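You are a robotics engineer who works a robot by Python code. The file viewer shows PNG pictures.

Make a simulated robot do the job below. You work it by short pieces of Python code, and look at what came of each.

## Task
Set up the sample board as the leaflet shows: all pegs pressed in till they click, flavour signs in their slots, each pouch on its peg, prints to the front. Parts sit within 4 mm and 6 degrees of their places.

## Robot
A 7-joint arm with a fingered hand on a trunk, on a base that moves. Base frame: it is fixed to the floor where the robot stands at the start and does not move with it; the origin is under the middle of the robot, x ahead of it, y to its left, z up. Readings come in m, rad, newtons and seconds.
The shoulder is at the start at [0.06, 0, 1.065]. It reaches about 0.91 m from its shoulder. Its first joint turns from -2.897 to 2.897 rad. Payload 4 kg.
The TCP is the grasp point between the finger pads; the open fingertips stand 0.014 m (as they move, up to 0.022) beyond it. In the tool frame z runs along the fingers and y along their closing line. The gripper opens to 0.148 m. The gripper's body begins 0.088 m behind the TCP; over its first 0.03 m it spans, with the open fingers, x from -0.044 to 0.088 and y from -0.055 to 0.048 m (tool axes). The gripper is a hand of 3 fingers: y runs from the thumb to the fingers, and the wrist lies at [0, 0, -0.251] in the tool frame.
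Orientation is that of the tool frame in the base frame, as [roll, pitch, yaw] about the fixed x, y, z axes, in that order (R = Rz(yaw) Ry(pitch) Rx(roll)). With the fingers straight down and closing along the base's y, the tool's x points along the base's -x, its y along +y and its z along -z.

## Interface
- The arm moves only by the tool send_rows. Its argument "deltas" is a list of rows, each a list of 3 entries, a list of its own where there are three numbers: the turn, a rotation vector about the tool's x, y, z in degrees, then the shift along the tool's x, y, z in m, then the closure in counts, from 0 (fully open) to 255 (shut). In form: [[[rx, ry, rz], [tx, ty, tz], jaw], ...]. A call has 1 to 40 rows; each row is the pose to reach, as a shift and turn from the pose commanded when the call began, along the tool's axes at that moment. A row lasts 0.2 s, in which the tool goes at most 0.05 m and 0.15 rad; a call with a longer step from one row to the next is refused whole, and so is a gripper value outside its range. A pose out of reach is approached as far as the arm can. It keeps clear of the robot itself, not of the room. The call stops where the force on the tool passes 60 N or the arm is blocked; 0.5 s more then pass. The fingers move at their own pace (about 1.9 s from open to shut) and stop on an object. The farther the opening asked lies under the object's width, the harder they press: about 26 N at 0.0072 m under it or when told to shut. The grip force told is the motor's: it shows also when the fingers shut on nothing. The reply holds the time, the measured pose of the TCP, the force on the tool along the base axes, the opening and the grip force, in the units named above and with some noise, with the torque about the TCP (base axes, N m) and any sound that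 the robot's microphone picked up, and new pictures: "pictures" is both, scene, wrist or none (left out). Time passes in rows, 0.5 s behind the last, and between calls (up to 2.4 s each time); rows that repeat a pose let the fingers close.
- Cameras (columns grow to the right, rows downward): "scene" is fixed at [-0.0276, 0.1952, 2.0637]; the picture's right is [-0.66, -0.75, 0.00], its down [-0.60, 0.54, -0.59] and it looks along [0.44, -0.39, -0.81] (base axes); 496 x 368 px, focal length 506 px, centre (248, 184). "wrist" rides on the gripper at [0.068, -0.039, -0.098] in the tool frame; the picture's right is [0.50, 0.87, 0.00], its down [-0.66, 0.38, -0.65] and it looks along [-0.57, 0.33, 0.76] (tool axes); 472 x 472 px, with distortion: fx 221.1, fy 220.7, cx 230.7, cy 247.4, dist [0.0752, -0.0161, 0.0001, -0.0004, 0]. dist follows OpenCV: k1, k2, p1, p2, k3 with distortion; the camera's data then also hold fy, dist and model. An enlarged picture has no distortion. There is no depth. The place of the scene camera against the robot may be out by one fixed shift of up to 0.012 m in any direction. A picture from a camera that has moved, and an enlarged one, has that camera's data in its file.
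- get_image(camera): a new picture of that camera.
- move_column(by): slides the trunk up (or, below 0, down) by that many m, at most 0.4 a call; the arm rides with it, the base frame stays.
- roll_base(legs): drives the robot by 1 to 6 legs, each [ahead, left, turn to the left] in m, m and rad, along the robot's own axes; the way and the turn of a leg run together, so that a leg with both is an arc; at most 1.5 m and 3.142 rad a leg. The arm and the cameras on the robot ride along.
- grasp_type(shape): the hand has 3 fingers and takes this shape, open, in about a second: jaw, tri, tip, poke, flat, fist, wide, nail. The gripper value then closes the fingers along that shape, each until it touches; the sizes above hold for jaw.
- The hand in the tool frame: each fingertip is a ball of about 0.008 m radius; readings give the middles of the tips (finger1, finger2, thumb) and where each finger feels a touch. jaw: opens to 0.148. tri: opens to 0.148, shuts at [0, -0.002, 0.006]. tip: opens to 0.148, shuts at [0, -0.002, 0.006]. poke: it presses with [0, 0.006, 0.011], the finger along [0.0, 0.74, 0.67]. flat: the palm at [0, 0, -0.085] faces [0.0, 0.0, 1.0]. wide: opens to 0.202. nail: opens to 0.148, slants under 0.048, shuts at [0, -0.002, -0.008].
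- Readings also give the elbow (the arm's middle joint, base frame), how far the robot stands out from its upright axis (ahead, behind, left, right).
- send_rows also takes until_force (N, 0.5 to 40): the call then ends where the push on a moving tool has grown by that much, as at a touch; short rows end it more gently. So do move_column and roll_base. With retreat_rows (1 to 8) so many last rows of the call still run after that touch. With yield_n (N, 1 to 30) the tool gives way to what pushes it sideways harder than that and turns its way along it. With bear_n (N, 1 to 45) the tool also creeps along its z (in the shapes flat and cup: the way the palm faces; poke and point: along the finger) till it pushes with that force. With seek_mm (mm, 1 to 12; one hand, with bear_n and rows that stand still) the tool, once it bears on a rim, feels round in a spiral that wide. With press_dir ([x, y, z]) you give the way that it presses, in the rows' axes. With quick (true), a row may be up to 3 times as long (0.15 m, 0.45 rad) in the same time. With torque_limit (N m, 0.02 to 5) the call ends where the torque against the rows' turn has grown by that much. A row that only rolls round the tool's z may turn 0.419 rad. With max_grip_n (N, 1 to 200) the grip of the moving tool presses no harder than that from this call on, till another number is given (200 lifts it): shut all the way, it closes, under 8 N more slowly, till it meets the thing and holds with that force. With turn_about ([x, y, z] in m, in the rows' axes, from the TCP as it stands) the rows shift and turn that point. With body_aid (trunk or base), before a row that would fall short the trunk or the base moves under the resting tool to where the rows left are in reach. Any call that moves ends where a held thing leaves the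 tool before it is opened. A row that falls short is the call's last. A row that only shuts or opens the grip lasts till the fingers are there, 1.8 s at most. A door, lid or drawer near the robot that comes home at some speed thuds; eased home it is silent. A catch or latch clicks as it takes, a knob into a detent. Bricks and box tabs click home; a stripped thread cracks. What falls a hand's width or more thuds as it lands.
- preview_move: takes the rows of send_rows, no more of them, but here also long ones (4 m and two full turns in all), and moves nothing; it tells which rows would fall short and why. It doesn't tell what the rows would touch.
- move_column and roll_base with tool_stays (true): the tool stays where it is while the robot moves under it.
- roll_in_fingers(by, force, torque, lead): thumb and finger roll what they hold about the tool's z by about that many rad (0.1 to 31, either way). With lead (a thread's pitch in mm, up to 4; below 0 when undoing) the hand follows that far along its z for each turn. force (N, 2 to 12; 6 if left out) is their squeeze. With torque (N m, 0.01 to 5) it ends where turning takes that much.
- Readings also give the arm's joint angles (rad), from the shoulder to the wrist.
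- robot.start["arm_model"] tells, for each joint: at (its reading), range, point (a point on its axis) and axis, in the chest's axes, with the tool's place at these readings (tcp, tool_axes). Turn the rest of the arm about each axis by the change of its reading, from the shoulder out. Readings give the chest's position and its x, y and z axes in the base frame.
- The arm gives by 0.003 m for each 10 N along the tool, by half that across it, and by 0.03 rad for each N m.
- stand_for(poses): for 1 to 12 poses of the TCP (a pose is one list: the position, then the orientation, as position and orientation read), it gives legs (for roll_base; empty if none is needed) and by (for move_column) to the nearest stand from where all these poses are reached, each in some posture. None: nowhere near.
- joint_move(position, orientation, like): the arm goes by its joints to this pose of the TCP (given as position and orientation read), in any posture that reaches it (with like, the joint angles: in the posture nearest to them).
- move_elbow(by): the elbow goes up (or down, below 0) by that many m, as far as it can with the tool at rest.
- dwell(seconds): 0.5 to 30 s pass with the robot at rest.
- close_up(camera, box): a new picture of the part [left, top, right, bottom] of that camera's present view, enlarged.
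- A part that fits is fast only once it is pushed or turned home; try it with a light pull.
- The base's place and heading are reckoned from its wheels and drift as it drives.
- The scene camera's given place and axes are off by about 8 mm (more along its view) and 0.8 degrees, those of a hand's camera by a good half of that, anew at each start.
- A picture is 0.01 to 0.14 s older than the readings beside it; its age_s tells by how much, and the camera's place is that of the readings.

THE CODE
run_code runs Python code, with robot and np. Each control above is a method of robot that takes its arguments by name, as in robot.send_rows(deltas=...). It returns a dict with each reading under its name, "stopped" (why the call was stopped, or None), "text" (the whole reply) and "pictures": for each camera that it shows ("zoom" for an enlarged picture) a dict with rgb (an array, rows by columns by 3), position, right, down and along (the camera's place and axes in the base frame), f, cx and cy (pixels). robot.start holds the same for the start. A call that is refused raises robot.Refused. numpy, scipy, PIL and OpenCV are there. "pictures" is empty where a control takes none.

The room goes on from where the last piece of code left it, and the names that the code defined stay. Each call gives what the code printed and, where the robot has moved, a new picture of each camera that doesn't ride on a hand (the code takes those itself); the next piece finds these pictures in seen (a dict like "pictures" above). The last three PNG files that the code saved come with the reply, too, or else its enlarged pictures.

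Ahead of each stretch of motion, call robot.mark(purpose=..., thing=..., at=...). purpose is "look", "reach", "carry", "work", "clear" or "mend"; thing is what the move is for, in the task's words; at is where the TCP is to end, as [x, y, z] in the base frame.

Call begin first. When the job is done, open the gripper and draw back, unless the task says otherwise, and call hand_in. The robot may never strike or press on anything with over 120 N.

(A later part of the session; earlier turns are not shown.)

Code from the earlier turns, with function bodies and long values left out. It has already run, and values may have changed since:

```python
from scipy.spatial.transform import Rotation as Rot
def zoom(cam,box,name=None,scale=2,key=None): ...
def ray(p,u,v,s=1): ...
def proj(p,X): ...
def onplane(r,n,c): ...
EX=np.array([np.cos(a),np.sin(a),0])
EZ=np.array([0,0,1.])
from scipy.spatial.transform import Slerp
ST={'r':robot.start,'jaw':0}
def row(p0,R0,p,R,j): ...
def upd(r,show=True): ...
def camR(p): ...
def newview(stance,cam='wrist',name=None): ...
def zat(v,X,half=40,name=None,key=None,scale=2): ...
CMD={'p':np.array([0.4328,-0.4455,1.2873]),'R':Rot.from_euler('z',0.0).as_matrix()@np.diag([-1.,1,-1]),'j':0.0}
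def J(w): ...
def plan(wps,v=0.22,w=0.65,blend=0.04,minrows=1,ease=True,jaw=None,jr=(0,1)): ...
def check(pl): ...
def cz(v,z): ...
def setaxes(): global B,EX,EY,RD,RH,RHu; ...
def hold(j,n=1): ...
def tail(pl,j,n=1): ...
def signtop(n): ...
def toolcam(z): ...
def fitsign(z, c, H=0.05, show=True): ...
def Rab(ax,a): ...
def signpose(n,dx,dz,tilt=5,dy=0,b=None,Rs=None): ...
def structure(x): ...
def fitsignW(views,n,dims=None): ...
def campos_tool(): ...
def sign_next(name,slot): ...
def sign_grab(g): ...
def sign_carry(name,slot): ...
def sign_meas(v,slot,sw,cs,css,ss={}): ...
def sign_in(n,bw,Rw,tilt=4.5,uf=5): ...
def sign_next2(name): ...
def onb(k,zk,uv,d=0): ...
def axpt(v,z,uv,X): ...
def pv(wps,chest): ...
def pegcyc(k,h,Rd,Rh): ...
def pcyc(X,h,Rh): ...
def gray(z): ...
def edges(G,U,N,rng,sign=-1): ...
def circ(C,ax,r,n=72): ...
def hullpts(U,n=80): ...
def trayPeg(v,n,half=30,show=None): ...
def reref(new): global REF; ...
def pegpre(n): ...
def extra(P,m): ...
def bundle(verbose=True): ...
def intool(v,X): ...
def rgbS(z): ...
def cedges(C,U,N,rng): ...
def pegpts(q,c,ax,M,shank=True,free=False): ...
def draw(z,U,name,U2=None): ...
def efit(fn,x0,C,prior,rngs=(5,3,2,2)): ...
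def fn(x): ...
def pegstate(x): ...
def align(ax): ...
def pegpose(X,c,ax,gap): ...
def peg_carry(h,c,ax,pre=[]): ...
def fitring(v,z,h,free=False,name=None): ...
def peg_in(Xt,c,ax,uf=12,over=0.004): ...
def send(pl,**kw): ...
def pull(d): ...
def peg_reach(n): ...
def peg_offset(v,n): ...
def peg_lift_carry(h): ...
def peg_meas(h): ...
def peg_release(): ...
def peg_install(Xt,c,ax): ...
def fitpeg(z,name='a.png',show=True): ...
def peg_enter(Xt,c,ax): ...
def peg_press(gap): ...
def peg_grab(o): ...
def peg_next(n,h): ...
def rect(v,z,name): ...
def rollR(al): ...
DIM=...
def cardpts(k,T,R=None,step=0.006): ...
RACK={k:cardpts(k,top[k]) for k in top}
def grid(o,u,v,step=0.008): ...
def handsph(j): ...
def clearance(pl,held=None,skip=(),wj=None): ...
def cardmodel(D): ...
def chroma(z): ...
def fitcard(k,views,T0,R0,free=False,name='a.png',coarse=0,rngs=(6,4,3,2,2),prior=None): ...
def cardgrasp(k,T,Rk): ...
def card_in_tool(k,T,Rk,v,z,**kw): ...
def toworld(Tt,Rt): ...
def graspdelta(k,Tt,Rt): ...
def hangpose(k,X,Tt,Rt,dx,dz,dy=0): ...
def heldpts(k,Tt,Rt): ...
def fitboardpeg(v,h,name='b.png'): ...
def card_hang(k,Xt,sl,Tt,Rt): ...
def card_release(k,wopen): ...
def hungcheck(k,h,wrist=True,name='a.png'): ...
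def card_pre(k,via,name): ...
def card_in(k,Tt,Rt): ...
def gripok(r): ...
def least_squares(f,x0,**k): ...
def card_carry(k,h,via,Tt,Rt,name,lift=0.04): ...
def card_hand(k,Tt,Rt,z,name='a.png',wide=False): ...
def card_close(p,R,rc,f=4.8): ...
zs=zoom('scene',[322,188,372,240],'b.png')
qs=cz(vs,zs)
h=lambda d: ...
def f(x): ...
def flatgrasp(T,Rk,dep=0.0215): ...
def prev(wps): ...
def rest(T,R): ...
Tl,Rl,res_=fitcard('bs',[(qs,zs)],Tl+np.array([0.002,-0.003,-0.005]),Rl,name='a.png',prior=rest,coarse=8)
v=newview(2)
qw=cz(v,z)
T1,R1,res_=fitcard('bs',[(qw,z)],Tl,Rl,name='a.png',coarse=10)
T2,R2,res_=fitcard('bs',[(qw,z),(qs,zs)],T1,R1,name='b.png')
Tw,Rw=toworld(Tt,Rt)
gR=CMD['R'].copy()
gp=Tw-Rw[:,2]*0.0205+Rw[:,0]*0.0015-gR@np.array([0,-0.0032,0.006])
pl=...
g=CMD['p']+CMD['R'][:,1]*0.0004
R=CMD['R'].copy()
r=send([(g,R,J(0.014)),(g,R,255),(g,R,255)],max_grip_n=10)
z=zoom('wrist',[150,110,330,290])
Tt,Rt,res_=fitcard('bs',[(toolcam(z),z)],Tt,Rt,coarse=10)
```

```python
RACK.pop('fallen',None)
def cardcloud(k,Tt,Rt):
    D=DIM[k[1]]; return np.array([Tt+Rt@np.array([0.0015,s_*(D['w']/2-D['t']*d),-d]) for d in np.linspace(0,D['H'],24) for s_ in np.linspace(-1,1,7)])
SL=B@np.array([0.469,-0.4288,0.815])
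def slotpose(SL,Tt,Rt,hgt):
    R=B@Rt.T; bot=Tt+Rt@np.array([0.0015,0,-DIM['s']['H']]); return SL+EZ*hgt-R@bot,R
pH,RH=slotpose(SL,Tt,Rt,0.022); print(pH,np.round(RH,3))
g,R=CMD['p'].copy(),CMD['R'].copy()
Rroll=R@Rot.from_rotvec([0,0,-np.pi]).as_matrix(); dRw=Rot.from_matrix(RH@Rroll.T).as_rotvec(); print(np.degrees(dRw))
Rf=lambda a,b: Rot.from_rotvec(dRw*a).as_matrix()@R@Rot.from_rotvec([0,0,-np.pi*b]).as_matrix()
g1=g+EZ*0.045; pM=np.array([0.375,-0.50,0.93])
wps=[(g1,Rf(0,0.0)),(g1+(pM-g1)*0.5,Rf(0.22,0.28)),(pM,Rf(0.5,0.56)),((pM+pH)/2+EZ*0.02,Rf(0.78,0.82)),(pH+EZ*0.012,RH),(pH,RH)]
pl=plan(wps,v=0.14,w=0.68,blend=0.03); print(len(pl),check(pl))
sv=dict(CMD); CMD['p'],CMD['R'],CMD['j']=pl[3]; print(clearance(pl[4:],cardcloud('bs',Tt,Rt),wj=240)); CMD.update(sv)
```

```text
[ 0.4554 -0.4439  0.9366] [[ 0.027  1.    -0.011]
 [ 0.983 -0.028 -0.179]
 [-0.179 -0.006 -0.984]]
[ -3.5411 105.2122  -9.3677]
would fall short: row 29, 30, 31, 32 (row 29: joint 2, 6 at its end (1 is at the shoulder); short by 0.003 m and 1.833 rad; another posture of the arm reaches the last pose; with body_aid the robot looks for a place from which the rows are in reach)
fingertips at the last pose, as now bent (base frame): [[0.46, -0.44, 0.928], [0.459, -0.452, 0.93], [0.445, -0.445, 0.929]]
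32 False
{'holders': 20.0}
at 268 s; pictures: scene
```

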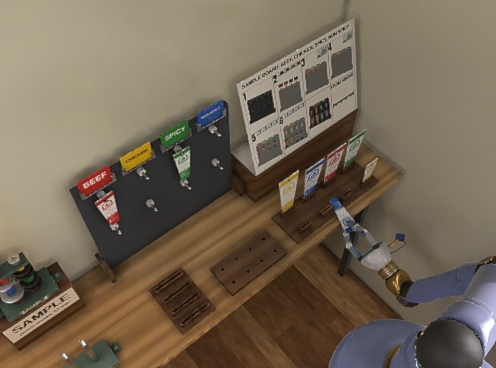

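```python
import itertools
def pv(pl):
    t=robot.preview_move(deltas=[row(CMD['p'],CMD['R'],p,R,j) for p,R,j in pl][-40:])['text']; return t.split('\n')[0][:150]
for sy in (-0.4288,-0.5147,-0.6006):
    SL=B@np.array([0.469,sy,0.815]); pH,RH=slotpose(SL,Tt,Rt,0.022)
    for nm,pM,fr in [('a',np.array([0.375,pH[1]*0.5-0.28,0.93]),[(0.22,0.28),(0.5,0.56),(0.78,0.82)]),('low',np.array([0.37,pH[1]*0.5-0.28,0.89]),[(0.2,0.28),(0.45,0.56),(0.75,0.82)]),('high',np.array([0.45,pH[1]*0.5-0.28,1.06]),[(0.22,0.28),(0.5,0.56),(0.78,0.82)])]:
        wps=[(g1,Rf(0,0.0)),(g1+(pM-g1)*0.5,Rf(*fr[0])),(pM,Rf(*fr[1])),((pM+pH)/2+EZ*0.02,Rf(*fr[2])),(pH+EZ*0.012,RH),(pH,RH),(pH-EZ*0.048,RH)]
        pl=plan(wps,v=0.14,w=0.68,blend=0.03); print(sy,nm,len(pl),pv(pl))
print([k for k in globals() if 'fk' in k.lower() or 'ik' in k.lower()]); print(robot.start['arm_model'])
```

```text
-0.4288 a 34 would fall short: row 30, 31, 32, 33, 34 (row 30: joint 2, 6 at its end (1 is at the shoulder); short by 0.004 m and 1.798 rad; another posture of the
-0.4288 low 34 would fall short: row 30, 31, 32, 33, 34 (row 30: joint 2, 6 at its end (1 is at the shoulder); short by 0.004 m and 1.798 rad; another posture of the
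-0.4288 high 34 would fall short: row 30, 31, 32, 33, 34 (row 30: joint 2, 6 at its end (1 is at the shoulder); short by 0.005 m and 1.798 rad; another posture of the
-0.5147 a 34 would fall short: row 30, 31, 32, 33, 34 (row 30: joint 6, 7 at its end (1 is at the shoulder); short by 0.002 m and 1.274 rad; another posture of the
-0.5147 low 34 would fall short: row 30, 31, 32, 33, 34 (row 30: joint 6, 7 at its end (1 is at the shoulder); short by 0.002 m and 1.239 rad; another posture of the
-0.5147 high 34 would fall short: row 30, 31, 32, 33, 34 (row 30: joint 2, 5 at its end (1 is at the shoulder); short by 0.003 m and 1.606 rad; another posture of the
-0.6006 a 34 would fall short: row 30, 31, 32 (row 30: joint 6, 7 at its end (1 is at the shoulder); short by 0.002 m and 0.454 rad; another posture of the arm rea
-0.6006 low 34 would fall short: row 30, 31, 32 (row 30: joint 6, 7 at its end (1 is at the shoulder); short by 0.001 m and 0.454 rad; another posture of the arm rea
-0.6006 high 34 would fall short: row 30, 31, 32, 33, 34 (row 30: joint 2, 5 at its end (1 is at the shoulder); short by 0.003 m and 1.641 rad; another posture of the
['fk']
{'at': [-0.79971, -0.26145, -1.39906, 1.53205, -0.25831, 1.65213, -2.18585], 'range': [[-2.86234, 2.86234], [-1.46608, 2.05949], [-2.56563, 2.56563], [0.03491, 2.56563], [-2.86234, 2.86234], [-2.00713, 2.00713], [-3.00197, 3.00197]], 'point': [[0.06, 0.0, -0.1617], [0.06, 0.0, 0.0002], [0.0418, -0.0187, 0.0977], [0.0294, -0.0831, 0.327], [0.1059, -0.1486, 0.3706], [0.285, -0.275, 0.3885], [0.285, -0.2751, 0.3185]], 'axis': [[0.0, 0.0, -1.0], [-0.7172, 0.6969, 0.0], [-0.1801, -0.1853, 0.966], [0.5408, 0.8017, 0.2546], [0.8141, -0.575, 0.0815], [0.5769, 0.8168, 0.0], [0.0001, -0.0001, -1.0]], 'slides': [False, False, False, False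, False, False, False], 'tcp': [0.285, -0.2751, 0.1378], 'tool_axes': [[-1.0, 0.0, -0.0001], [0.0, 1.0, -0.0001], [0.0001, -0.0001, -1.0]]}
at 268 s; pictures: scene
```

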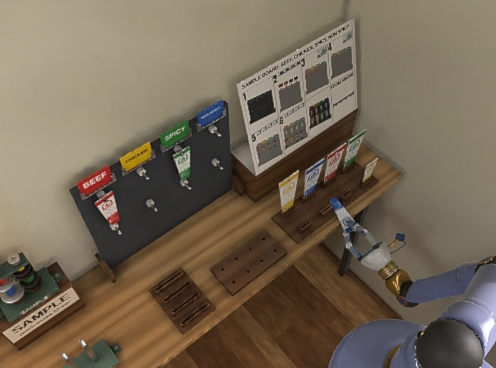

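```python
AM=robot.start['arm_model']; LO,HI=np.array(AM['range']).T
r=ST['r']; q0=np.array(r['joint angles']); CH=np.array(r['chest position']); CA=np.array(r['chest axes']).T
def FK(q,full=False):
    R=np.eye(3); t=np.zeros(3); Ps=[]
    for i in range(7):
        a=np.array(AM['axis'][i]); a=a/np.linalg.norm(a); p=np.array(AM['point'][i]); Ps.append(CH+CA@(R@p+t))
        Ri=Rot.from_rotvec(a*(q[i]-AM['at'][i])).as_matrix(); t=R@(p-Ri@p)+t; R=R@Ri
    p=CH+CA@(R@np.array(AM['tcp'])+t); Rr=CA@R@np.array(AM['tool_axes']).T
    return (p,Rr,np.array(Ps)) if full else (p,Rr)
print(FK(q0)[0],CMD['p'],np.round(FK(q0)[1]-CMD['R'],3))
def IK(p,R,qs_,qn=None,w=0.002):
    qn=qs_ if qn is None else qn
    def f(q):
        a,b=FK(q); return np.r_[a-p,0.3*Rot.from_matrix(b@R.T).as_rotvec(),w*(q-qn)]
    s=least_squares(f,np.clip(qs_,LO+0.06,HI-0.06),bounds=(LO+0.05,HI-0.05)); return s.x,np.linalg.norm(s.fun[:6])
qa,e=IK(g+EZ*0.06,R,q0); print(np.round(qa,2),e)
rng=np.random.default_rng(0)
for sy in (-0.4288,-0.6006):
    SL=B@np.array([0.469,sy,0.815]); pH,RH=slotpose(SL,Tt,Rt,0.03); sols=[]
    for i in range(40):
        q,e=IK(pH,RH,rng.uniform(LO,HI),qa)
        if e<0.001 and not any(np.linalg.norm(q-s_)<0.2 for s_ in sols): sols.append(q)
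    for q in sorted(sols,key=lambda q:np.linalg.norm(q-qa))[:4]: print(sy,np.round(q,2),round(np.linalg.norm(q-qa),2),np.round(FK(q,True)[2][3],2))
```

```text
[ 0.3741 -0.5608  0.7717] [ 0.3744 -0.5619  0.7729] [[-0.003 -0.001  0.   ]
 [ 0.     0.001 -0.004]
 [-0.002 -0.    -0.001]]
[ 1.6   1.77  0.49  1.64 -1.6  -1.33  2.88] 9.290405282368096e-06
-0.4288 [-0.15  0.79 -0.6   1.62 -2.81 -0.81  2.66] 2.65 [ 0.23 -0.25  1.37]
-0.4288 [ 0.91  0.97  1.    1.62 -1.09  1.16  0.47] 3.7 [ 0.17 -0.48  1.32]
-0.4288 [ 1.04  1.64  1.75  1.62  1.36 -1.86 -2.58] 6.38 [ 0.17 -0.54  1.13]
-0.6006 [ 0.26  0.93 -0.53  1.29 -2.81 -0.92  2.41] 2.36 [ 0.24 -0.36  1.33]
-0.6006 [ 1.07  1.09  0.97  1.3  -1.09  1.21  0.04] 3.98 [ 0.14 -0.52  1.29]
-0.6006 [ 0.8   0.9   0.41  1.29  2.55 -0.98  2.95] 4.35 [ 0.18 -0.46  1.33]
-0.6006 [-1.98 -1.26 -1.89  1.3  -1.36  1.39  0.11] 6.55 [ 0.13 -0.55  1.24]
at 268 s; pictures: none, as the robot has not moved
```

```python
SL=B@np.array([0.469,-0.4288,0.815])
def jpath(qa,qb,held,wj,n=30):
    pl=[(*FK(qa+(qb-qa)*t),CMD['j']) for t in np.linspace(0,1,n)]
    sv=dict(CMD); CMD['p'],CMD['R'],_=pl[0]; cl=clearance(pl[1:],held,wj=wj); CMD.update(sv)
    El=np.array([FK(qa+(qb-qa)*t,True)[2][3] for t in np.linspace(0,1,n)])
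    return pl,cl,El
for up,back,hg in [(0.06,0.0,0.03),(0.08,0.02,0.05),(0.10,0.03,0.05)]:
    qa,e=IK(g+EZ*up-EX*back,R,q0); pH,RH=slotpose(SL,Tt,Rt,hg); qb,e=IK(pH,RH,np.array([0.91,0.97,1.,1.62,-1.09,1.16,0.47]))
    pl,cl,El=jpath(qa,qb,cardcloud('bs',Tt,Rt),240); print(up,back,hg,cl,'elbow y min',El[:,1].min())
    print(np.round([a[0] for a in pl[::4]],3))
```

```text
0.06 0.0 0.03 {'table': -9.6, 'holders': -10.6, 'rackbase': -9.6, 'tablefront': -11.0, 'rack yl': -5.9, 'rack bl': -10.4, 'rack rl': 12.6} elbow y min -0.5995087010584399
[[ 0.374 -0.562  0.833]
 [ 0.434 -0.56   0.809]
 [ 0.476 -0.554  0.793]
 [ 0.502 -0.544  0.789]
 [ 0.513 -0.529  0.799]
 [ 0.51  -0.508  0.826]
 [ 0.493 -0.482  0.869]
 [ 0.464 -0.452  0.928]]
0.08 0.02 0.05 {'table': -9.4, 'holders': -9.5, 'rackbase': -10.6, 'tablefront': -10.4, 'rack yl': -1.0, 'rack bl': -11.3, 'rack rl': 17.0} elbow y min -0.6038306384454422
[[ 0.354 -0.561  0.853]
 [ 0.415 -0.56   0.826]
 [ 0.46  -0.557  0.807]
 [ 0.489 -0.551  0.802]
 [ 0.503 -0.538  0.813]
 [ 0.504 -0.517  0.841]
 [ 0.49  -0.489  0.887]
 [ 0.464 -0.454  0.947]]
0.1 0.03 0.05 {'table': -3.2, 'holders': -5.2, 'rackbase': -6.2, 'tablefront': -3.4, 'rack yl': 3.5, 'rack bl': -10.4, 'rack rl': 22.6} elbow y min -0.6059121809723236
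[[ 0.344 -0.561  0.873]
 [ 0.406 -0.557  0.841]
 [ 0.45  -0.553  0.819]
 [ 0.479 -0.547  0.81 ]
 [ 0.495 -0.535  0.818]
 [ 0.497 -0.517  0.845]
 [ 0.487 -0.489  0.888]
 [ 0.463 -0.454  0.948]]
at 268 s; pictures: none, as the robot has not moved
```

```python
pH,RH=slotpose(SL,Tt,Rt,0.022); good=[]
def Ryp(a,b,yaw,sg): 
    return Rab(EZ,yaw)@Rot.from_rotvec(dRw*a).as_matrix()@R@Rot.from_rotvec([0,0,sg*np.pi*b]).as_matrix()
for yaw in (-0.6,-0.3,0.3,0.6):
  for zM in (0.92,1.0):
    for sg,bs_ in ((-1,(0.28,0.56,0.82)),(1,(0.0,0.35,0.75))):
        pM=np.array([0.375,-0.50,zM])
        wps=[(g1,R),(g1+(pM-g1)*0.5,Ryp(0.22,bs_[0],yaw*0.7,sg)),(pM,Ryp(0.5,bs_[1],yaw,sg)),((pM+pH)/2+EZ*0.02,Ryp(0.78,bs_[2],yaw*0.7,sg)),(pH+EZ*0.012,RH),(pH,RH),(pH-EZ*0.048,RH)]
        pl=plan(wps,v=0.2,w=0.72,blend=0.03,ease=False); t=pv(pl) if len(pl)<=40 else 'long'; print(yaw,zM,sg,len(pl),t[:110])
```

```text
-0.6 0.92 -1 33 would fall short: row 30, 31, 32, 33 (row 30: joint 2, 6 at its end (1 is at the shoulder); short by 0.003 m a
-0.6 0.92 1 27 would fall short: row 21, 22, 23, 24, 25, 26, 27 (row 21: joint 2, 6, 7 at its end (1 is at the shoulder); sho
-0.6 1.0 -1 33 would fall short: row 30 (row 30: joint 2, 5 at its end (1 is at the shoulder); short by 0.006 m and 3.683 rad
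-0.6 1.0 1 27 would fall short: row 20, 21, 22, 23, 24, 25, 26, 27 (row 20: joint 6, 7 at its end (1 is at the shoulder); sh
-0.3 0.92 -1 31 would fall short: row 28, 29, 30, 31 (row 28: joint 2, 6 at its end (1 is at the shoulder); short by 0.003 m a
-0.3 0.92 1 28 would fall short: row 23, 24, 25, 26, 27, 28 (row 23: joint 2, 6, 7 at its end (1 is at the shoulder); short b
-0.3 1.0 -1 31 would fall short: row 28, 29, 30, 31 (row 28: joint 2, 6 at its end (1 is at the shoulder); short by 0.003 m a
-0.3 1.0 1 28 would fall short: row 22, 23, 24, 25, 26, 27, 28 (row 22: joint 6, 7 at its end (1 is at the shoulder); short 
0.3 0.92 -1 28 would fall short: row 25, 26, 27, 28 (row 25: joint 2, 6 at its end (1 is at the shoulder); short by 0.004 m a
0.3 0.92 1 31 would fall short: row 30, 31 (row 30: joint 5, 7 at its end (1 is at the shoulder); short by 0.021 m and 0.105
0.3 1.0 -1 28 would fall short: row 25, 26, 27, 28 (row 25: joint 2, 6 at its end (1 is at the shoulder); short by 0.005 m a
0.3 1.0 1 31 would fall short: row 30, 31 (row 30: joint 5, 7 at its end (1 is at the shoulder); short by 0.025 m and 0.105
0.6 0.92 -1 28 would fall short: row 25, 26, 27, 28 (row 25: joint 2, 6 at its end (1 is at the shoulder); short by 0.004 m a
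0.6 0.92 1 33 would fall short: row 4, 5, 6, 7, 8, 9, 10, 11, 12, 13, 14, 15, 16, 17, 22, 23, 24, 25, 26, 27, 28, 32, 33 (ro
0.6 1.0 -1 28 would fall short: row 25, 26, 27, 28 (row 25: joint 2, 6 at its end (1 is at the shoulder); short by 0.005 m a
0.6 1.0 1 33 would fall short: row 4, 5, 6, 7, 8, 9, 10, 11, 12, 13, 14, 15, 16, 22, 23, 24, 25, 26, 27, 28, 29, 30, 31, 32
at 268 s; pictures: scene
```

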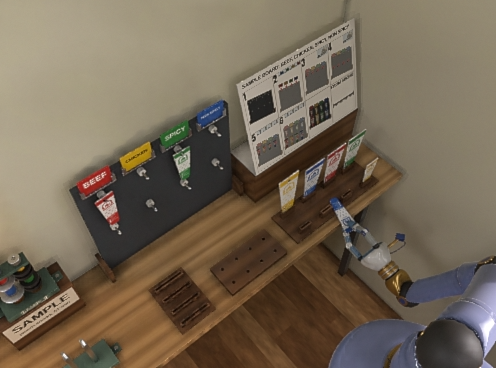

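```python
for pM,a,b in [((0.37,-0.54,0.97),0.1,0.15),((0.38,-0.53,1.02),0.15,0.2),((0.38,-0.50,1.02),0.25,0.3),((0.40,-0.50,1.05),0.25,0.3)]:
  for hg in (0.022,0.05):
    qa,e=IK(np.array(pM),Rf(a,b),np.array([1.7,1.5,0.8,1.9,-1.6,-0.6,2.9-np.pi*b])); pH,RH=slotpose(SL,Tt,Rt,hg); qb,e2=IK(pH,RH,np.array([0.91,0.97,1.,1.62,-1.09,1.16,0.47]),qa)
    pl,cl,El=jpath(qa,qb,cardcloud('bs',Tt,Rt),240); print(pM,hg,np.round(qa,2),np.round(qb,2),cl)
    print('   ',np.round([a_[0] for a_ in pl[::7]],3).tolist())
```

```text
(0.37, -0.54, 0.97) 0.022 [ 1.95  1.51  0.84  2.21 -1.39 -0.8   2.15] [ 0.92  1.01  1.03  1.63 -1.14  1.18  0.49] {'table': -1.1, 'holders': -1.8, 'rackbase': -1.6, 'rack yl': 7.1, 'rack bl': 3.0}
    [[0.37, -0.54, 0.97], [0.423, -0.496, 0.885], [0.441, -0.478, 0.841], [0.451, -0.471, 0.854], [0.456, -0.449, 0.923]]
(0.37, -0.54, 0.97) 0.05 [ 1.95  1.51  0.84  2.21 -1.39 -0.8   2.15] [ 0.94  0.97  1.08  1.61 -1.1   1.23  0.47] {'table': -1.2, 'holders': -1.0, 'rackbase': -1.5, 'rack yl': 5.2, 'rack bl': 1.8}
    [[0.37, -0.54, 0.97], [0.424, -0.501, 0.889], [0.444, -0.487, 0.851], [0.454, -0.478, 0.873], [0.456, -0.45, 0.95]]
(0.38, -0.53, 1.02) 0.022 [ 1.88  1.24  0.9   2.35 -1.1  -0.83  1.96] [ 0.88  0.96  0.95  1.63 -1.06  1.12  0.46] {'table': 1.2, 'holders': -0.9, 'rackbase': -1.2, 'rack yl': 2.9, 'rack bl': 3.9}
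    [[0.38, -0.53, 1.02], [0.43, -0.48, 0.935], [0.446, -0.458, 0.882], [0.451, -0.454, 0.878], [0.455, -0.447, 0.926]]
(0.38, -0.53, 1.02) 0.05 [ 1.88  1.24  0.9   2.35 -1.1  -0.83  1.96] [ 0.9   0.92  0.99  1.61 -1.03  1.17  0.43] {'table': 17.3, 'holders': 3.8, 'rackbase': 8.4, 'rack yl': 1.9, 'rack bl': 2.3}
    [[0.38, -0.53, 1.02], [0.43, -0.484, 0.939], [0.448, -0.465, 0.892], [0.455, -0.46, 0.896], [0.456, -0.447, 0.953]]
(0.38, -0.5, 1.02) 0.022 [ 1.74  0.96  0.86  2.49 -0.81 -0.88  1.63] [ 0.81  0.89  0.82  1.63 -0.95  1.04  0.4 ] {'table': 14.9, 'holders': -1.4, 'rackbase': 6.9, 'rack yl': 12.9}
    [[0.38, -0.5, 1.02], [0.424, -0.458, 0.949], [0.441, -0.44, 0.901], [0.449, -0.442, 0.892], [0.455, -0.445, 0.928]]
(0.38, -0.5, 1.02) 0.05 [ 1.74  0.96  0.86  2.49 -0.81 -0.88  1.63] [ 0.84  0.85  0.86  1.61 -0.92  1.09  0.38] {'holders': 11.5, 'rackbase': 23.6, 'rack yl': 11.7}
    [[0.38, -0.5, 1.02], [0.425, -0.461, 0.952], [0.443, -0.445, 0.911], [0.452, -0.446, 0.911], [0.455, -0.445, 0.955]]
(0.4, -0.5, 1.05) 0.022 [ 1.71  0.86  0.93  2.47 -0.74 -0.85  1.71] [ 0.81  0.89  0.81  1.63 -0.95  1.04  0.4 ] {'holders': 4.8, 'rackbase': 22.2, 'rack yl': -1.3}
    [[0.4, -0.5, 1.05], [0.443, -0.457, 0.98], [0.457, -0.436, 0.928], [0.458, -0.436, 0.909], [0.456, -0.443, 0.93]]
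(0.4, -0.5, 1.05) 0.05 [ 1.71  0.86  0.93  2.47 -0.74 -0.85  1.71] [ 0.83  0.85  0.86  1.61 -0.92  1.09  0.37] {'holders': 23.9, 'rack yl': -1.2}
    [[0.4, -0.5, 1.05], [0.443, -0.46, 0.983], [0.459, -0.441, 0.937], [0.46, -0.44, 0.927], [0.456, -0.444, 0.957]]
at 268 s; pictures: none, as the robot has not moved
```

```python
pM=np.array([0.375,-0.495,1.015]); RM=Rf(0.27,0.32)
pl=plan([(g+EZ*0.05,R),(pM,RM)],v=0.14,w=0.6,blend=0.025); assert check(pl)
sv=dict(CMD); CMD['p'],CMD['R'],CMD['j']=pl[2]; print(len(pl),clearance(pl[3:],cardcloud('bs',Tt,Rt),wj=240)); CMD.update(sv)
robot.mark(purpose='mend',thing='small blue pouch',at=list(map(float,slotpose(SL,Tt,Rt,-0.026)[0])))
r=send(pl); print(r['fingertips'])
z=zoom('wrist',[150,110,330,290]); Tt,Rt,res_=fitcard('bs',[(toolcam(z),z)],Tt,Rt,coarse=10)
print(res_,np.round((Tt-Rt[:,2]*0.0205+Rt[:,0]*0.0015)*1000,1),np.round(Rt,3))
qa=np.array(r['joint angles']); CH=np.array(r['chest position'])
for hg,bk in ((0.05,0.0),(0.06,0.015),(0.08,0.02)):
    pH,RH=slotpose(SL-EX*bk,Tt,Rt,hg); qb,e2=IK(pH,RH,np.array([0.85,0.87,0.9,1.62,-1.0,1.1,0.4]),qa)
    pl,cl,El=jpath(qa,qb,cardcloud('bs',Tt,Rt),240); print(hg,bk,np.round(qb,2),cl)
```

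```text
14 {}
t270.8 p[ 0.3744 -0.4959  1.0142] dp[-0.6 -0.9 -0.8] dR[1. 3. 1.] F[0.5, -0.2, -0.2] T[0.03, 0.01, -0.01] w0.0009 ff10.3 q[ 1.56  0.82  0.68  2.51 -0.81 -1.    1.71] {'touch': [None, None, [0.0007, -0.0038, 0.006]]} 
[[0.0058, 0.0037, 0.0063], [-0.0056, 0.004, 0.0057], [0.0003, -0.0097, 0.0064]]
0.55 [ 0.1 -3.4  5.9] [[-0.005  0.985 -0.174]
 [ 0.999 -0.002 -0.04 ]
 [-0.04  -0.174 -0.984]]
0.05 0.0 [ 0.77  0.84  0.77  1.56 -0.84  1.1   0.33] {'holders': 13.3, 'rackbase': 24.5, 'rack yl': 11.6, 'rack bl': 21.4}
0.06 0.015 [ 0.81  0.8   0.8   1.63 -0.83  1.09  0.33] {'holders': 14.1, 'rack yl': 17.1, 'rack bl': 23.7}
0.08 0.02 [ 0.84  0.76  0.83  1.64 -0.81  1.12  0.32] {'holders': 23.7, 'rack yl': 17.4, 'rack bl': 23.4}
at 271 s; pictures: scene, a.png
```

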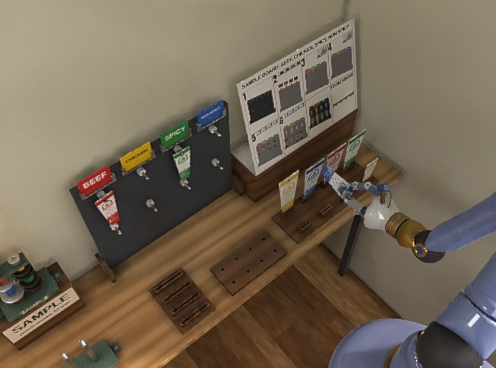

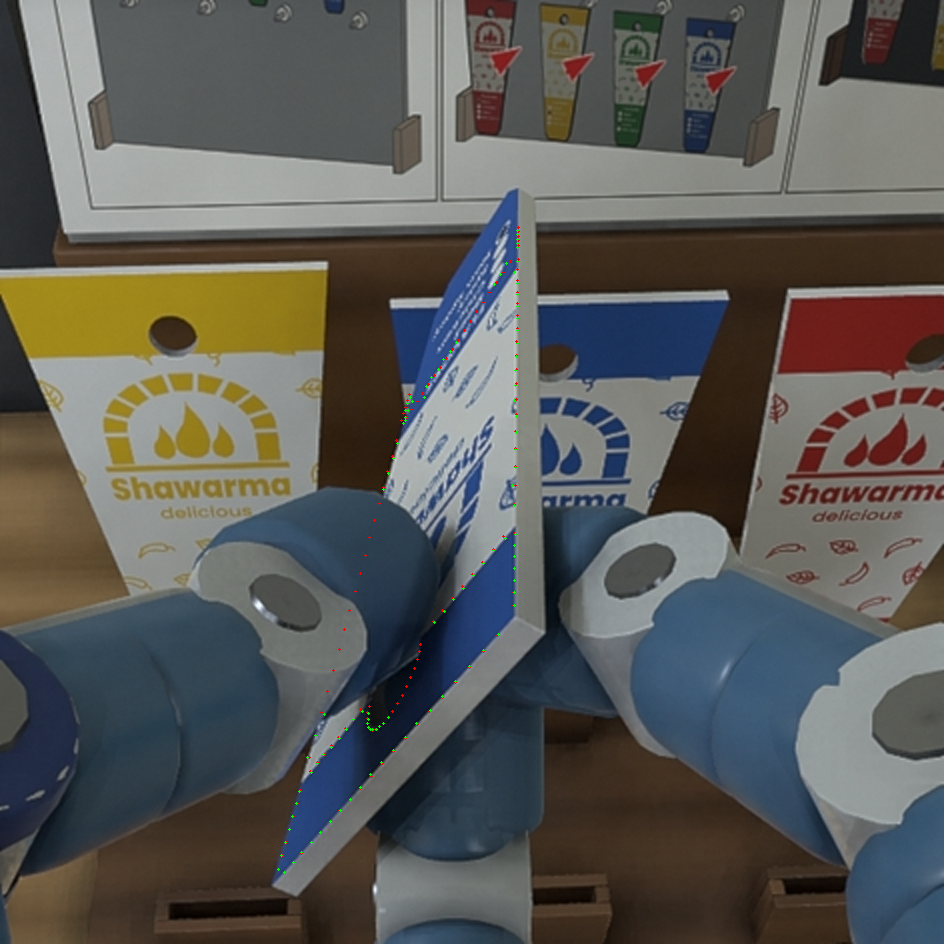

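```python
r=send([(CMD['p'].copy(),CMD['R'].copy(),255)],max_grip_n=20); print(r['fingertips'])
z=zoom('wrist',[150,110,330,290]); Tt,Rt,res_=fitcard('bs',[(toolcam(z),z)],Tt,Rt,coarse=10)
print(res_,np.round((Tt-Rt[:,2]*0.0205+Rt[:,0]*0.0015)*1000,1),np.round(Rt,3))
```

```text
t271.4 p[ 0.3744 -0.4961  1.0137] dp[-0.8 -0.9 -1.2] dR[ 3.  3. -0.] F[-0.2, -0.1, -0.2] T[0.02, -0.01, 0.0] w0.0014 ff19.7 q[ 1.56  0.83  0.68  2.51 -0.81 -1.    1.71] {'mean force': [-0.18, -0.04, 0.2], 'touch': [None, None, [0.0, -0.0037, 0.0061]]} 
[[0.0051, 0.0037, 0.0051], [-0.0056, 0.004, 0.0057], [-0.0004, -0.0095, 0.0061]]
0.33 [-1.2 -2.5  6.5] [[-0.024  0.987 -0.156]
 [ 0.999  0.017 -0.044]
 [-0.041 -0.157 -0.987]]
at 271 s; pictures: scene, a.png
```

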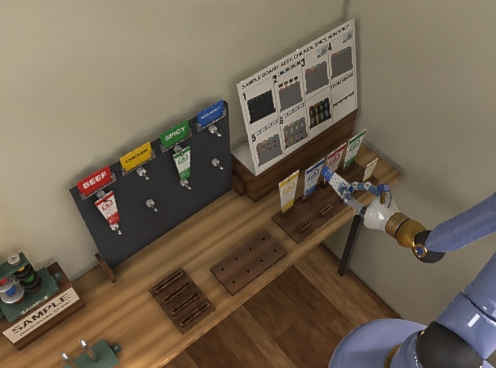

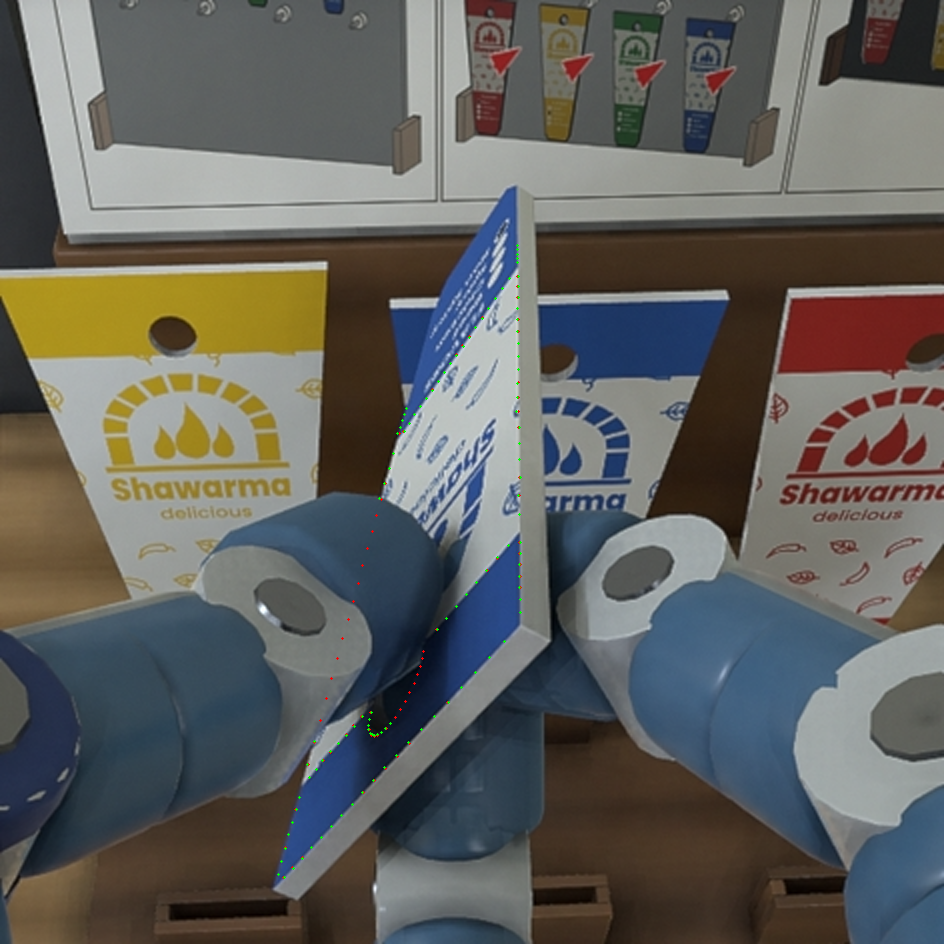

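```python
qa=np.array(r['joint angles']); pH,RH=slotpose(SL-EX*0.012,Tt,Rt,0.065); qb,e2=IK(pH,RH,np.array([0.85,0.87,0.9,1.62,-1.0,1.1,0.4]),qa)
pl,cl,El=jpath(qa,qb,cardcloud('bs',Tt,Rt),240); print(np.round(qb,2),cl); assert min(cl.values())>12
r=robot.joint_move(position=list(map(float,pH)),orientation=list(map(float,Rot.from_matrix(RH).as_euler('xyz'))),like=list(map(float,qb)))
print(r['text']); upd(r,False); CMD['p'],CMD['R']=pH.copy(),RH.copy(); CMD['var']=np.eye(3)*0.6e-3**2
z=zoom('wrist',[150,110,330,290]); Tt,Rt,res_=fitcard('bs',[(toolcam(z),z)],Tt,Rt,coarse=10)
print(res_,np.round((Tt-Rt[:,2]*0.0205+Rt[:,0]*0.0015)*1000,1),np.round(Rt,3))
v=newview(2); z2=zat(v,SL,40,'b.png')
```

```text
[ 0.82  0.8   0.82  1.61 -0.82  1.11  0.3 ] {'holders': 19.0, 'rack yl': 15.6, 'rack bl': 21.7}
Traceback (most recent call last):
  File "code127", line 4, in <module>
    r=robot.joint_move(position=list(map(float,pH)),orientation=list(map(float,Rot.from_matrix(RH).as_euler('xyz'))),like=list(map(float,qb)))
Refused: it found no way there; nothing moved
at 271 s; pictures: scene
```

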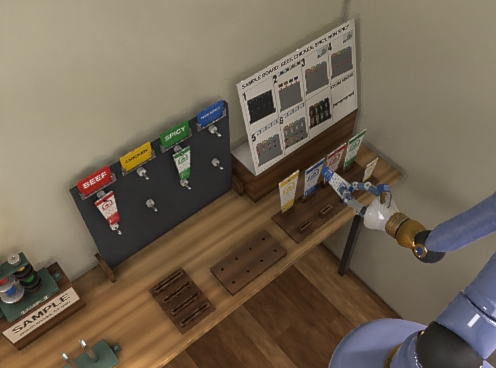

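```python
pl,cl,El=jpath(qa,qb,cardcloud('bs',Tt,Rt),240,n=24); print(min(a[0][2] for a in pl),pH[2])
off=CMD['p']-pl[0][0]; pl2=[(p+off*(1-i/23),R_,255) for i,(p,R_,j) in enumerate(pl)][1:]
print(pv(pl2))
for hg in (0.022,0.03,0.04,0.05):
    pH,RH=slotpose(SL-EX*0.012,Tt,Rt,hg); qb,e2=IK(pH,RH,np.array([0.85,0.87,0.9,1.62,-1.0,1.1,0.4]),qa)
    pl,cl,El=jpath(qa,qb,cardcloud('bs',Tt,Rt),240); print(hg,cl,'sag',pH[2]-min(a[0][2] for a in pl))
pH,RH=slotpose(SL,Tt,Rt,0.022)
for yaw in (-0.4,-0.2,0,0.2,0.4):
    Rm_=Rab(EZ,yaw)@Slerp([0,1],Rot.from_matrix([CMD['R'],RH]))(0.5).as_matrix()
    pl=plan([((CMD['p']+pH)/2+EZ*0.015,Rm_),(pH+EZ*0.015,RH),(pH,RH),(pH-EZ*0.048,RH)],v=0.14,w=0.6,blend=0.03); print(yaw,len(pl),pv(pl))
```

```text
0.9120382563129472 0.9785849899236118
every row is in reach
0.022 {'table': 17.3, 'holders': -1.7, 'rackbase': 8.8, 'rack yl': 18.1, 'rack bl': 23.8} sag 0.04417118211999005
0.03 {'table': 22.4, 'holders': -1.2, 'rackbase': 13.7, 'rack yl': 17.7, 'rack bl': 23.4} sag 0.048098666882502306
0.04 {'holders': 4.1, 'rackbase': 19.4, 'rack yl': 17.2, 'rack bl': 22.9} sag 0.0530407034246172
0.05 {'holders': 10.2, 'rack yl': 16.5, 'rack bl': 22.5} sag 0.05832313995481042
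-0.4 26 every row is in reach
-0.2 26 every row is in reach
0 25 every row is in reach
0.2 26 every row is in reach
0.4 26 every row is in reach
at 271 s; pictures: scene
```

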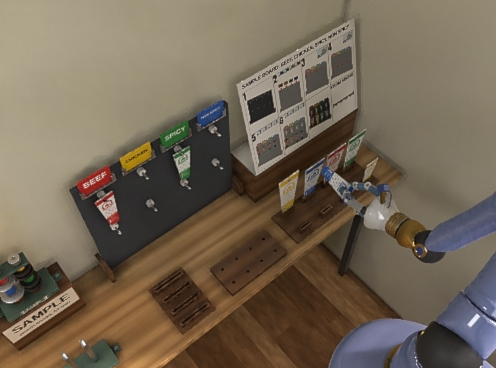

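```python
Rm_=Slerp([0,1],Rot.from_matrix([CMD['R'],RH]))(0.5).as_matrix()
pl=plan([((CMD['p']+pH)/2+EZ*0.015-EX*0.012,Rm_),(pH+EZ*0.015,RH),(pH,RH)],v=0.14,w=0.6,blend=0.03); cl=clearance(pl,cardcloud('bs',Tt,Rt),wj=240); print(len(pl),cl); assert check(pl) and min(cl.values())>10
r=send(pl); print(r['text'][-700:])
z=zoom('wrist',[150,110,330,290]); Tt,Rt,res_=fitcard('bs',[(toolcam(z),z)],Tt,Rt,coarse=10)
print(res_,np.round((Tt-Rt[:,2]*0.0205+Rt[:,0]*0.0015)*1000,1),np.round(Rt,3))
v=newview(2); z2=zat(v,SL,40,'b.png')
```

```text
24 {'holders': 20.0}
t276.7 p[ 0.4544 -0.4446  0.9348] dp[-0.7 -0.4 -0.8] dR[-1.  7. -2.] F[0.7, -0.1, -1.4] T[-0.04, 0.01, 0.0] w0.0013 ff19.6 q[-0.13  0.84 -0.6   1.57 -2.79 -0.87  2.63] {'touch': [None, None, [0.0004, -0.0037, 0.0066]]} 
rientation: [-3.09, 0.158, 1.556]
ft_force: [0.7, -0.1, -1.4]
wrist_torque: [-0.04, 0.01, 0.0]
grip_width: 0.0013
finger_force: 19.6
shape: jaw
fingertips: [[0.0044, 0.0039, 0.0052], [-0.0056, 0.004, 0.0057], [-0.0004, -0.0095, 0.0061]]
touch: [-, -, [0.0004, -0.0037, 0.0066]]
joint angles: [-0.133, 0.836, -0.597, 1.567, -2.791, -0.869, 2.632]
elbow: [0.2415, -0.2554, 1.3553]
joints allow a turn about the tool's z of: [0.873, -5.585]
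trunk travel left (down, up): [-0.587, 0.003]
robot x, y, heading: [-0.0942, -0.2709, -0.001]
stands out: [0.616, 0.345, 0.327, 0.327]
chest position: [-0.0902, -0.2694, 1.1527]
chest axes: [[1.0, 0.0023, -0.0001], [-0.0023, 1.0, -0.0003], [0.0001, 0.0003, 1.0]]
0.31 [-1.4 -2.8  6.7] [[-0.045  0.986 -0.16 ]
 [ 0.998  0.038 -0.046]
 [-0.039 -0.162 -0.986]]
at 277 s; pictures: scene, a.png, b.png
```

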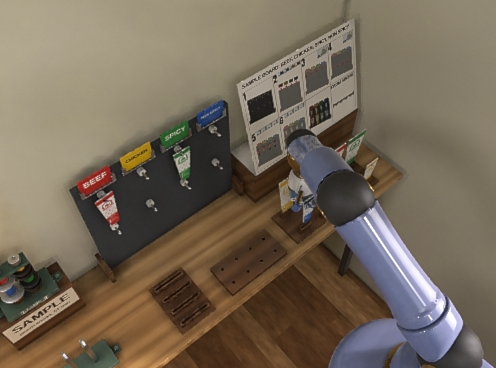

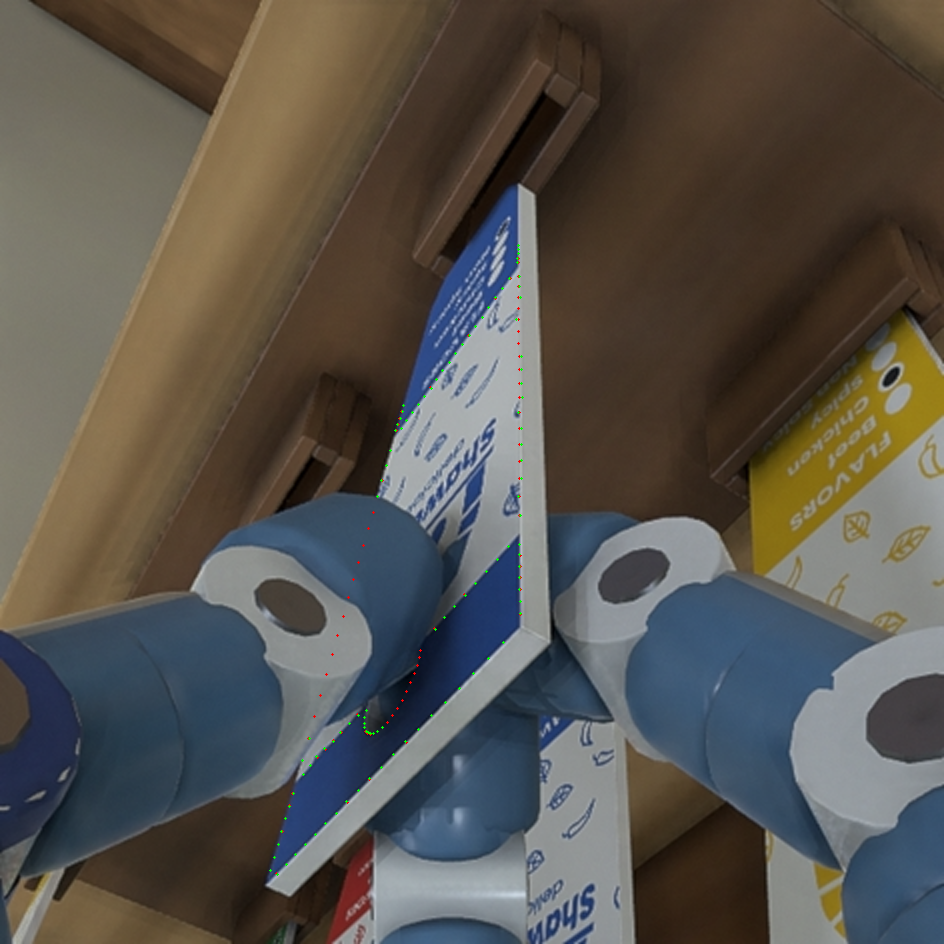

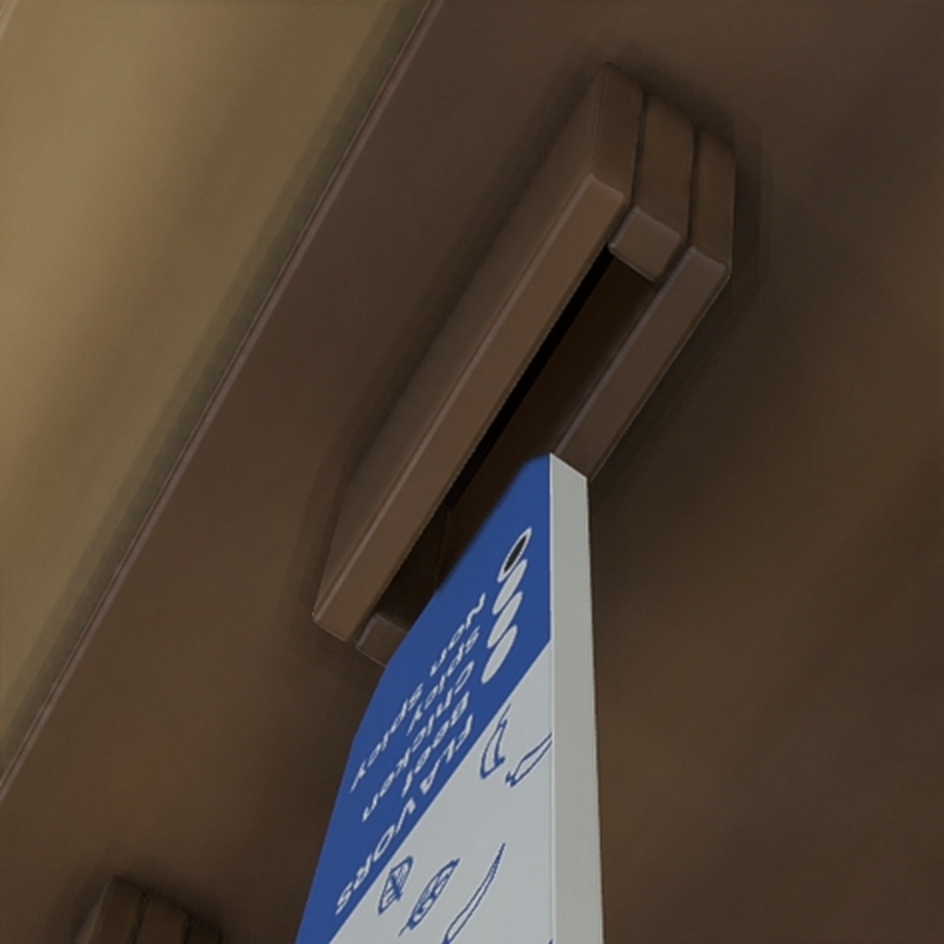

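```python
q2=cz(v,z2)
for nm,u in dict(near_front=(611,247),near_back=(661,284),far_front=(374,614),front_a=(631,204),front_b=(352,642),back_a=(690,246),back_b=(555,452),outer_f1=(590,172),outer_f2=(313,615),outer_b=(731,270)).items():
    print(nm,np.round(onplane(ray(q2,u[0]/2,u[1]/2),EZ,0.815)@B*1000,1))
t2=toolcam(z2); Rr=camR(q2)@camR(t2).T; W=lambda X:q2['position']+Rr@(X-t2['position'])
Tw=W(Tt); Rw=Rr@Rt; print('card axes',np.round(np.degrees(Rot.from_matrix(B.T@Rw).as_rotvec()),2))
for d in (0.106,0.108,0.11,0.113):
    a=[Tw+Rw@np.array([n_,h(d),-d]) for n_ in(0,0.003)]; print(d,np.round(proj(q2,np.array(a))*2,0).tolist(),np.round(np.mean(a,0)@B*1000,1))
print('bottom',np.round((Tw+Rw@np.array([0.0015,0,-0.113]))@B*1000,1))
A_=np.array([[0,s_*h(d),-d] for s_ in(1,-1) for d in np.linspace(0.07,0.113,16)]+[[0.003,h(d),-d] for d in np.linspace(0.07,0.113,16)]+[[0,y,-0.113] for y in np.linspace(-0.01,0.01,8)]); draw(z2,proj(q2,Tw+A_@Rw.T),'b.png')
```

```text
near_front [ 467.5 -411.6  815. ]
near_back [ 472.1 -411.7  815. ]
far_front [ 467.3 -444.9  815. ]
front_a [ 467.1 -408.4  815. ]
front_b [ 467.  -447.9  815. ]
back_a [ 472.3 -408.4  815. ]
back_b [ 472.4 -426.   815. ]
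outer_f1 [ 463.4 -408.3  815. ]
outer_f2 [ 463.2 -447.7  815. ]
outer_b [ 475.8 -408.1  815. ]
card axes [ 0.21  0.34 -1.1 ]
0.106 [[550.0, 462.0], [586.0, 487.0]] [ 468.7 -415.9  843.8]
0.108 [[550.0, 451.0], [586.0, 477.0]] [ 468.7 -416.1  841.8]
0.11 [[550.0, 442.0], [586.0, 467.0]] [ 468.7 -416.3  839.8]
0.113 [[550.0, 427.0], [585.0, 452.0]] [ 468.7 -416.7  836.8]
bottom [ 468.5 -428.6  836.8]
at 277 s; pictures: b.png
```

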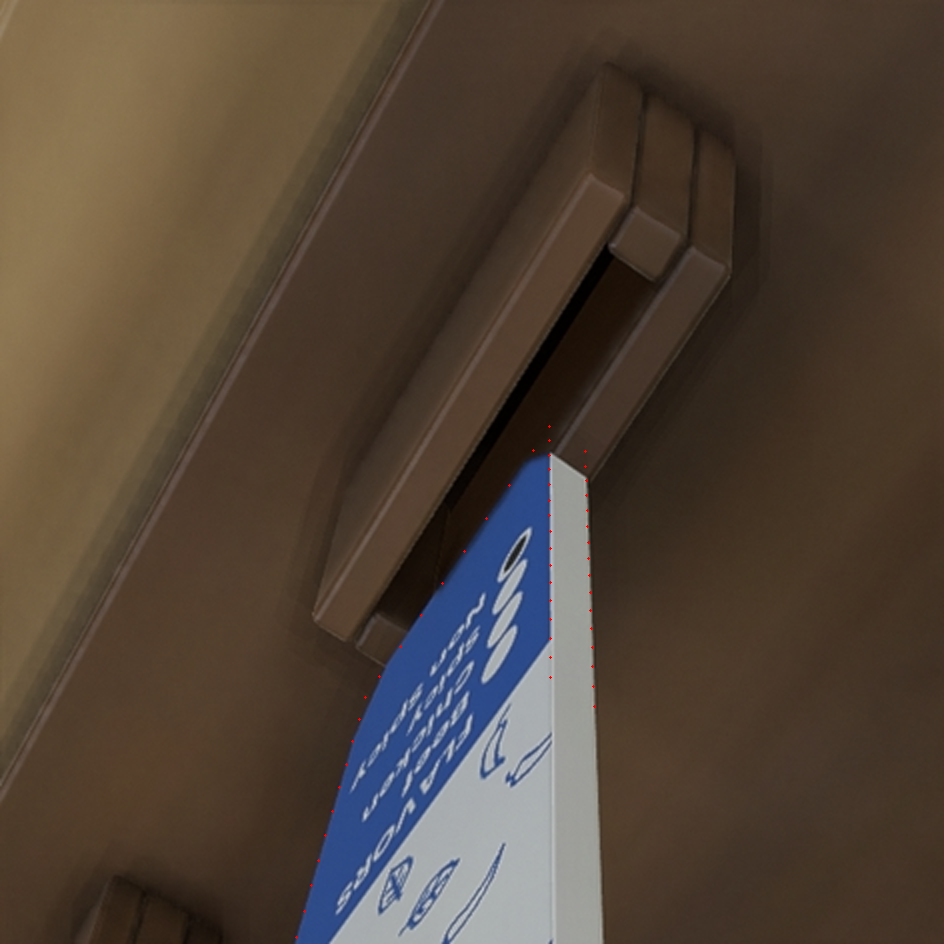

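```python
bot=Tw+Rw@np.array([0.0015,0,-0.113]); dR=B@Rw.T
Rn=dR@CMD['R']; bt=Tt+Rt@np.array([0.0015,0,-0.113])
def sp(hg): return CMD['p']+CMD['R']@bt+(B@np.array([0.4697,-0.42825,0.815+hg])-bot)-Rn@bt
pEnd=sp(-0.0262)
pl=plan([(sp(0.010),Rn),(sp(-0.006),Rn)],v=0.024,ease=False,blend=0.004); assert check(pl)
r=send(pl,until_force=2)
z=zoom('wrist',[150,110,330,290]); Tt2,Rt2,res_=fitcard('bs',[(toolcam(z),z)],Tt,Rt,coarse=10)
print(res_,np.round((Tt2-Rt2[:,2]*0.0205+Rt2[:,0]*0.0015)*1000,1),np.round(Rt2,3))
v=newview(2); z2=zat(v,SL,40,'b.png')
```

```text
t278.3 p[ 0.4543 -0.4445  0.9069] dp[-1.5 -1.  -0.8] dR[-1.  9. -5.] F[-0.1, 0.5, 0.0] T[0.0, 0.01, 0.04] w0.0013 ff20.6 q[-0.22  0.94 -0.73  1.58 -2.6  -0.84  2.49] {'touch': [None, None, [0.0006, -0.0043, 0.0065]]} 
0.31 [-1.4 -2.8  6.8] [[-0.046  0.986 -0.16 ]
 [ 0.998  0.039 -0.046]
 [-0.039 -0.161 -0.986]]
at 278 s; pictures: scene, a.png, b.png
```

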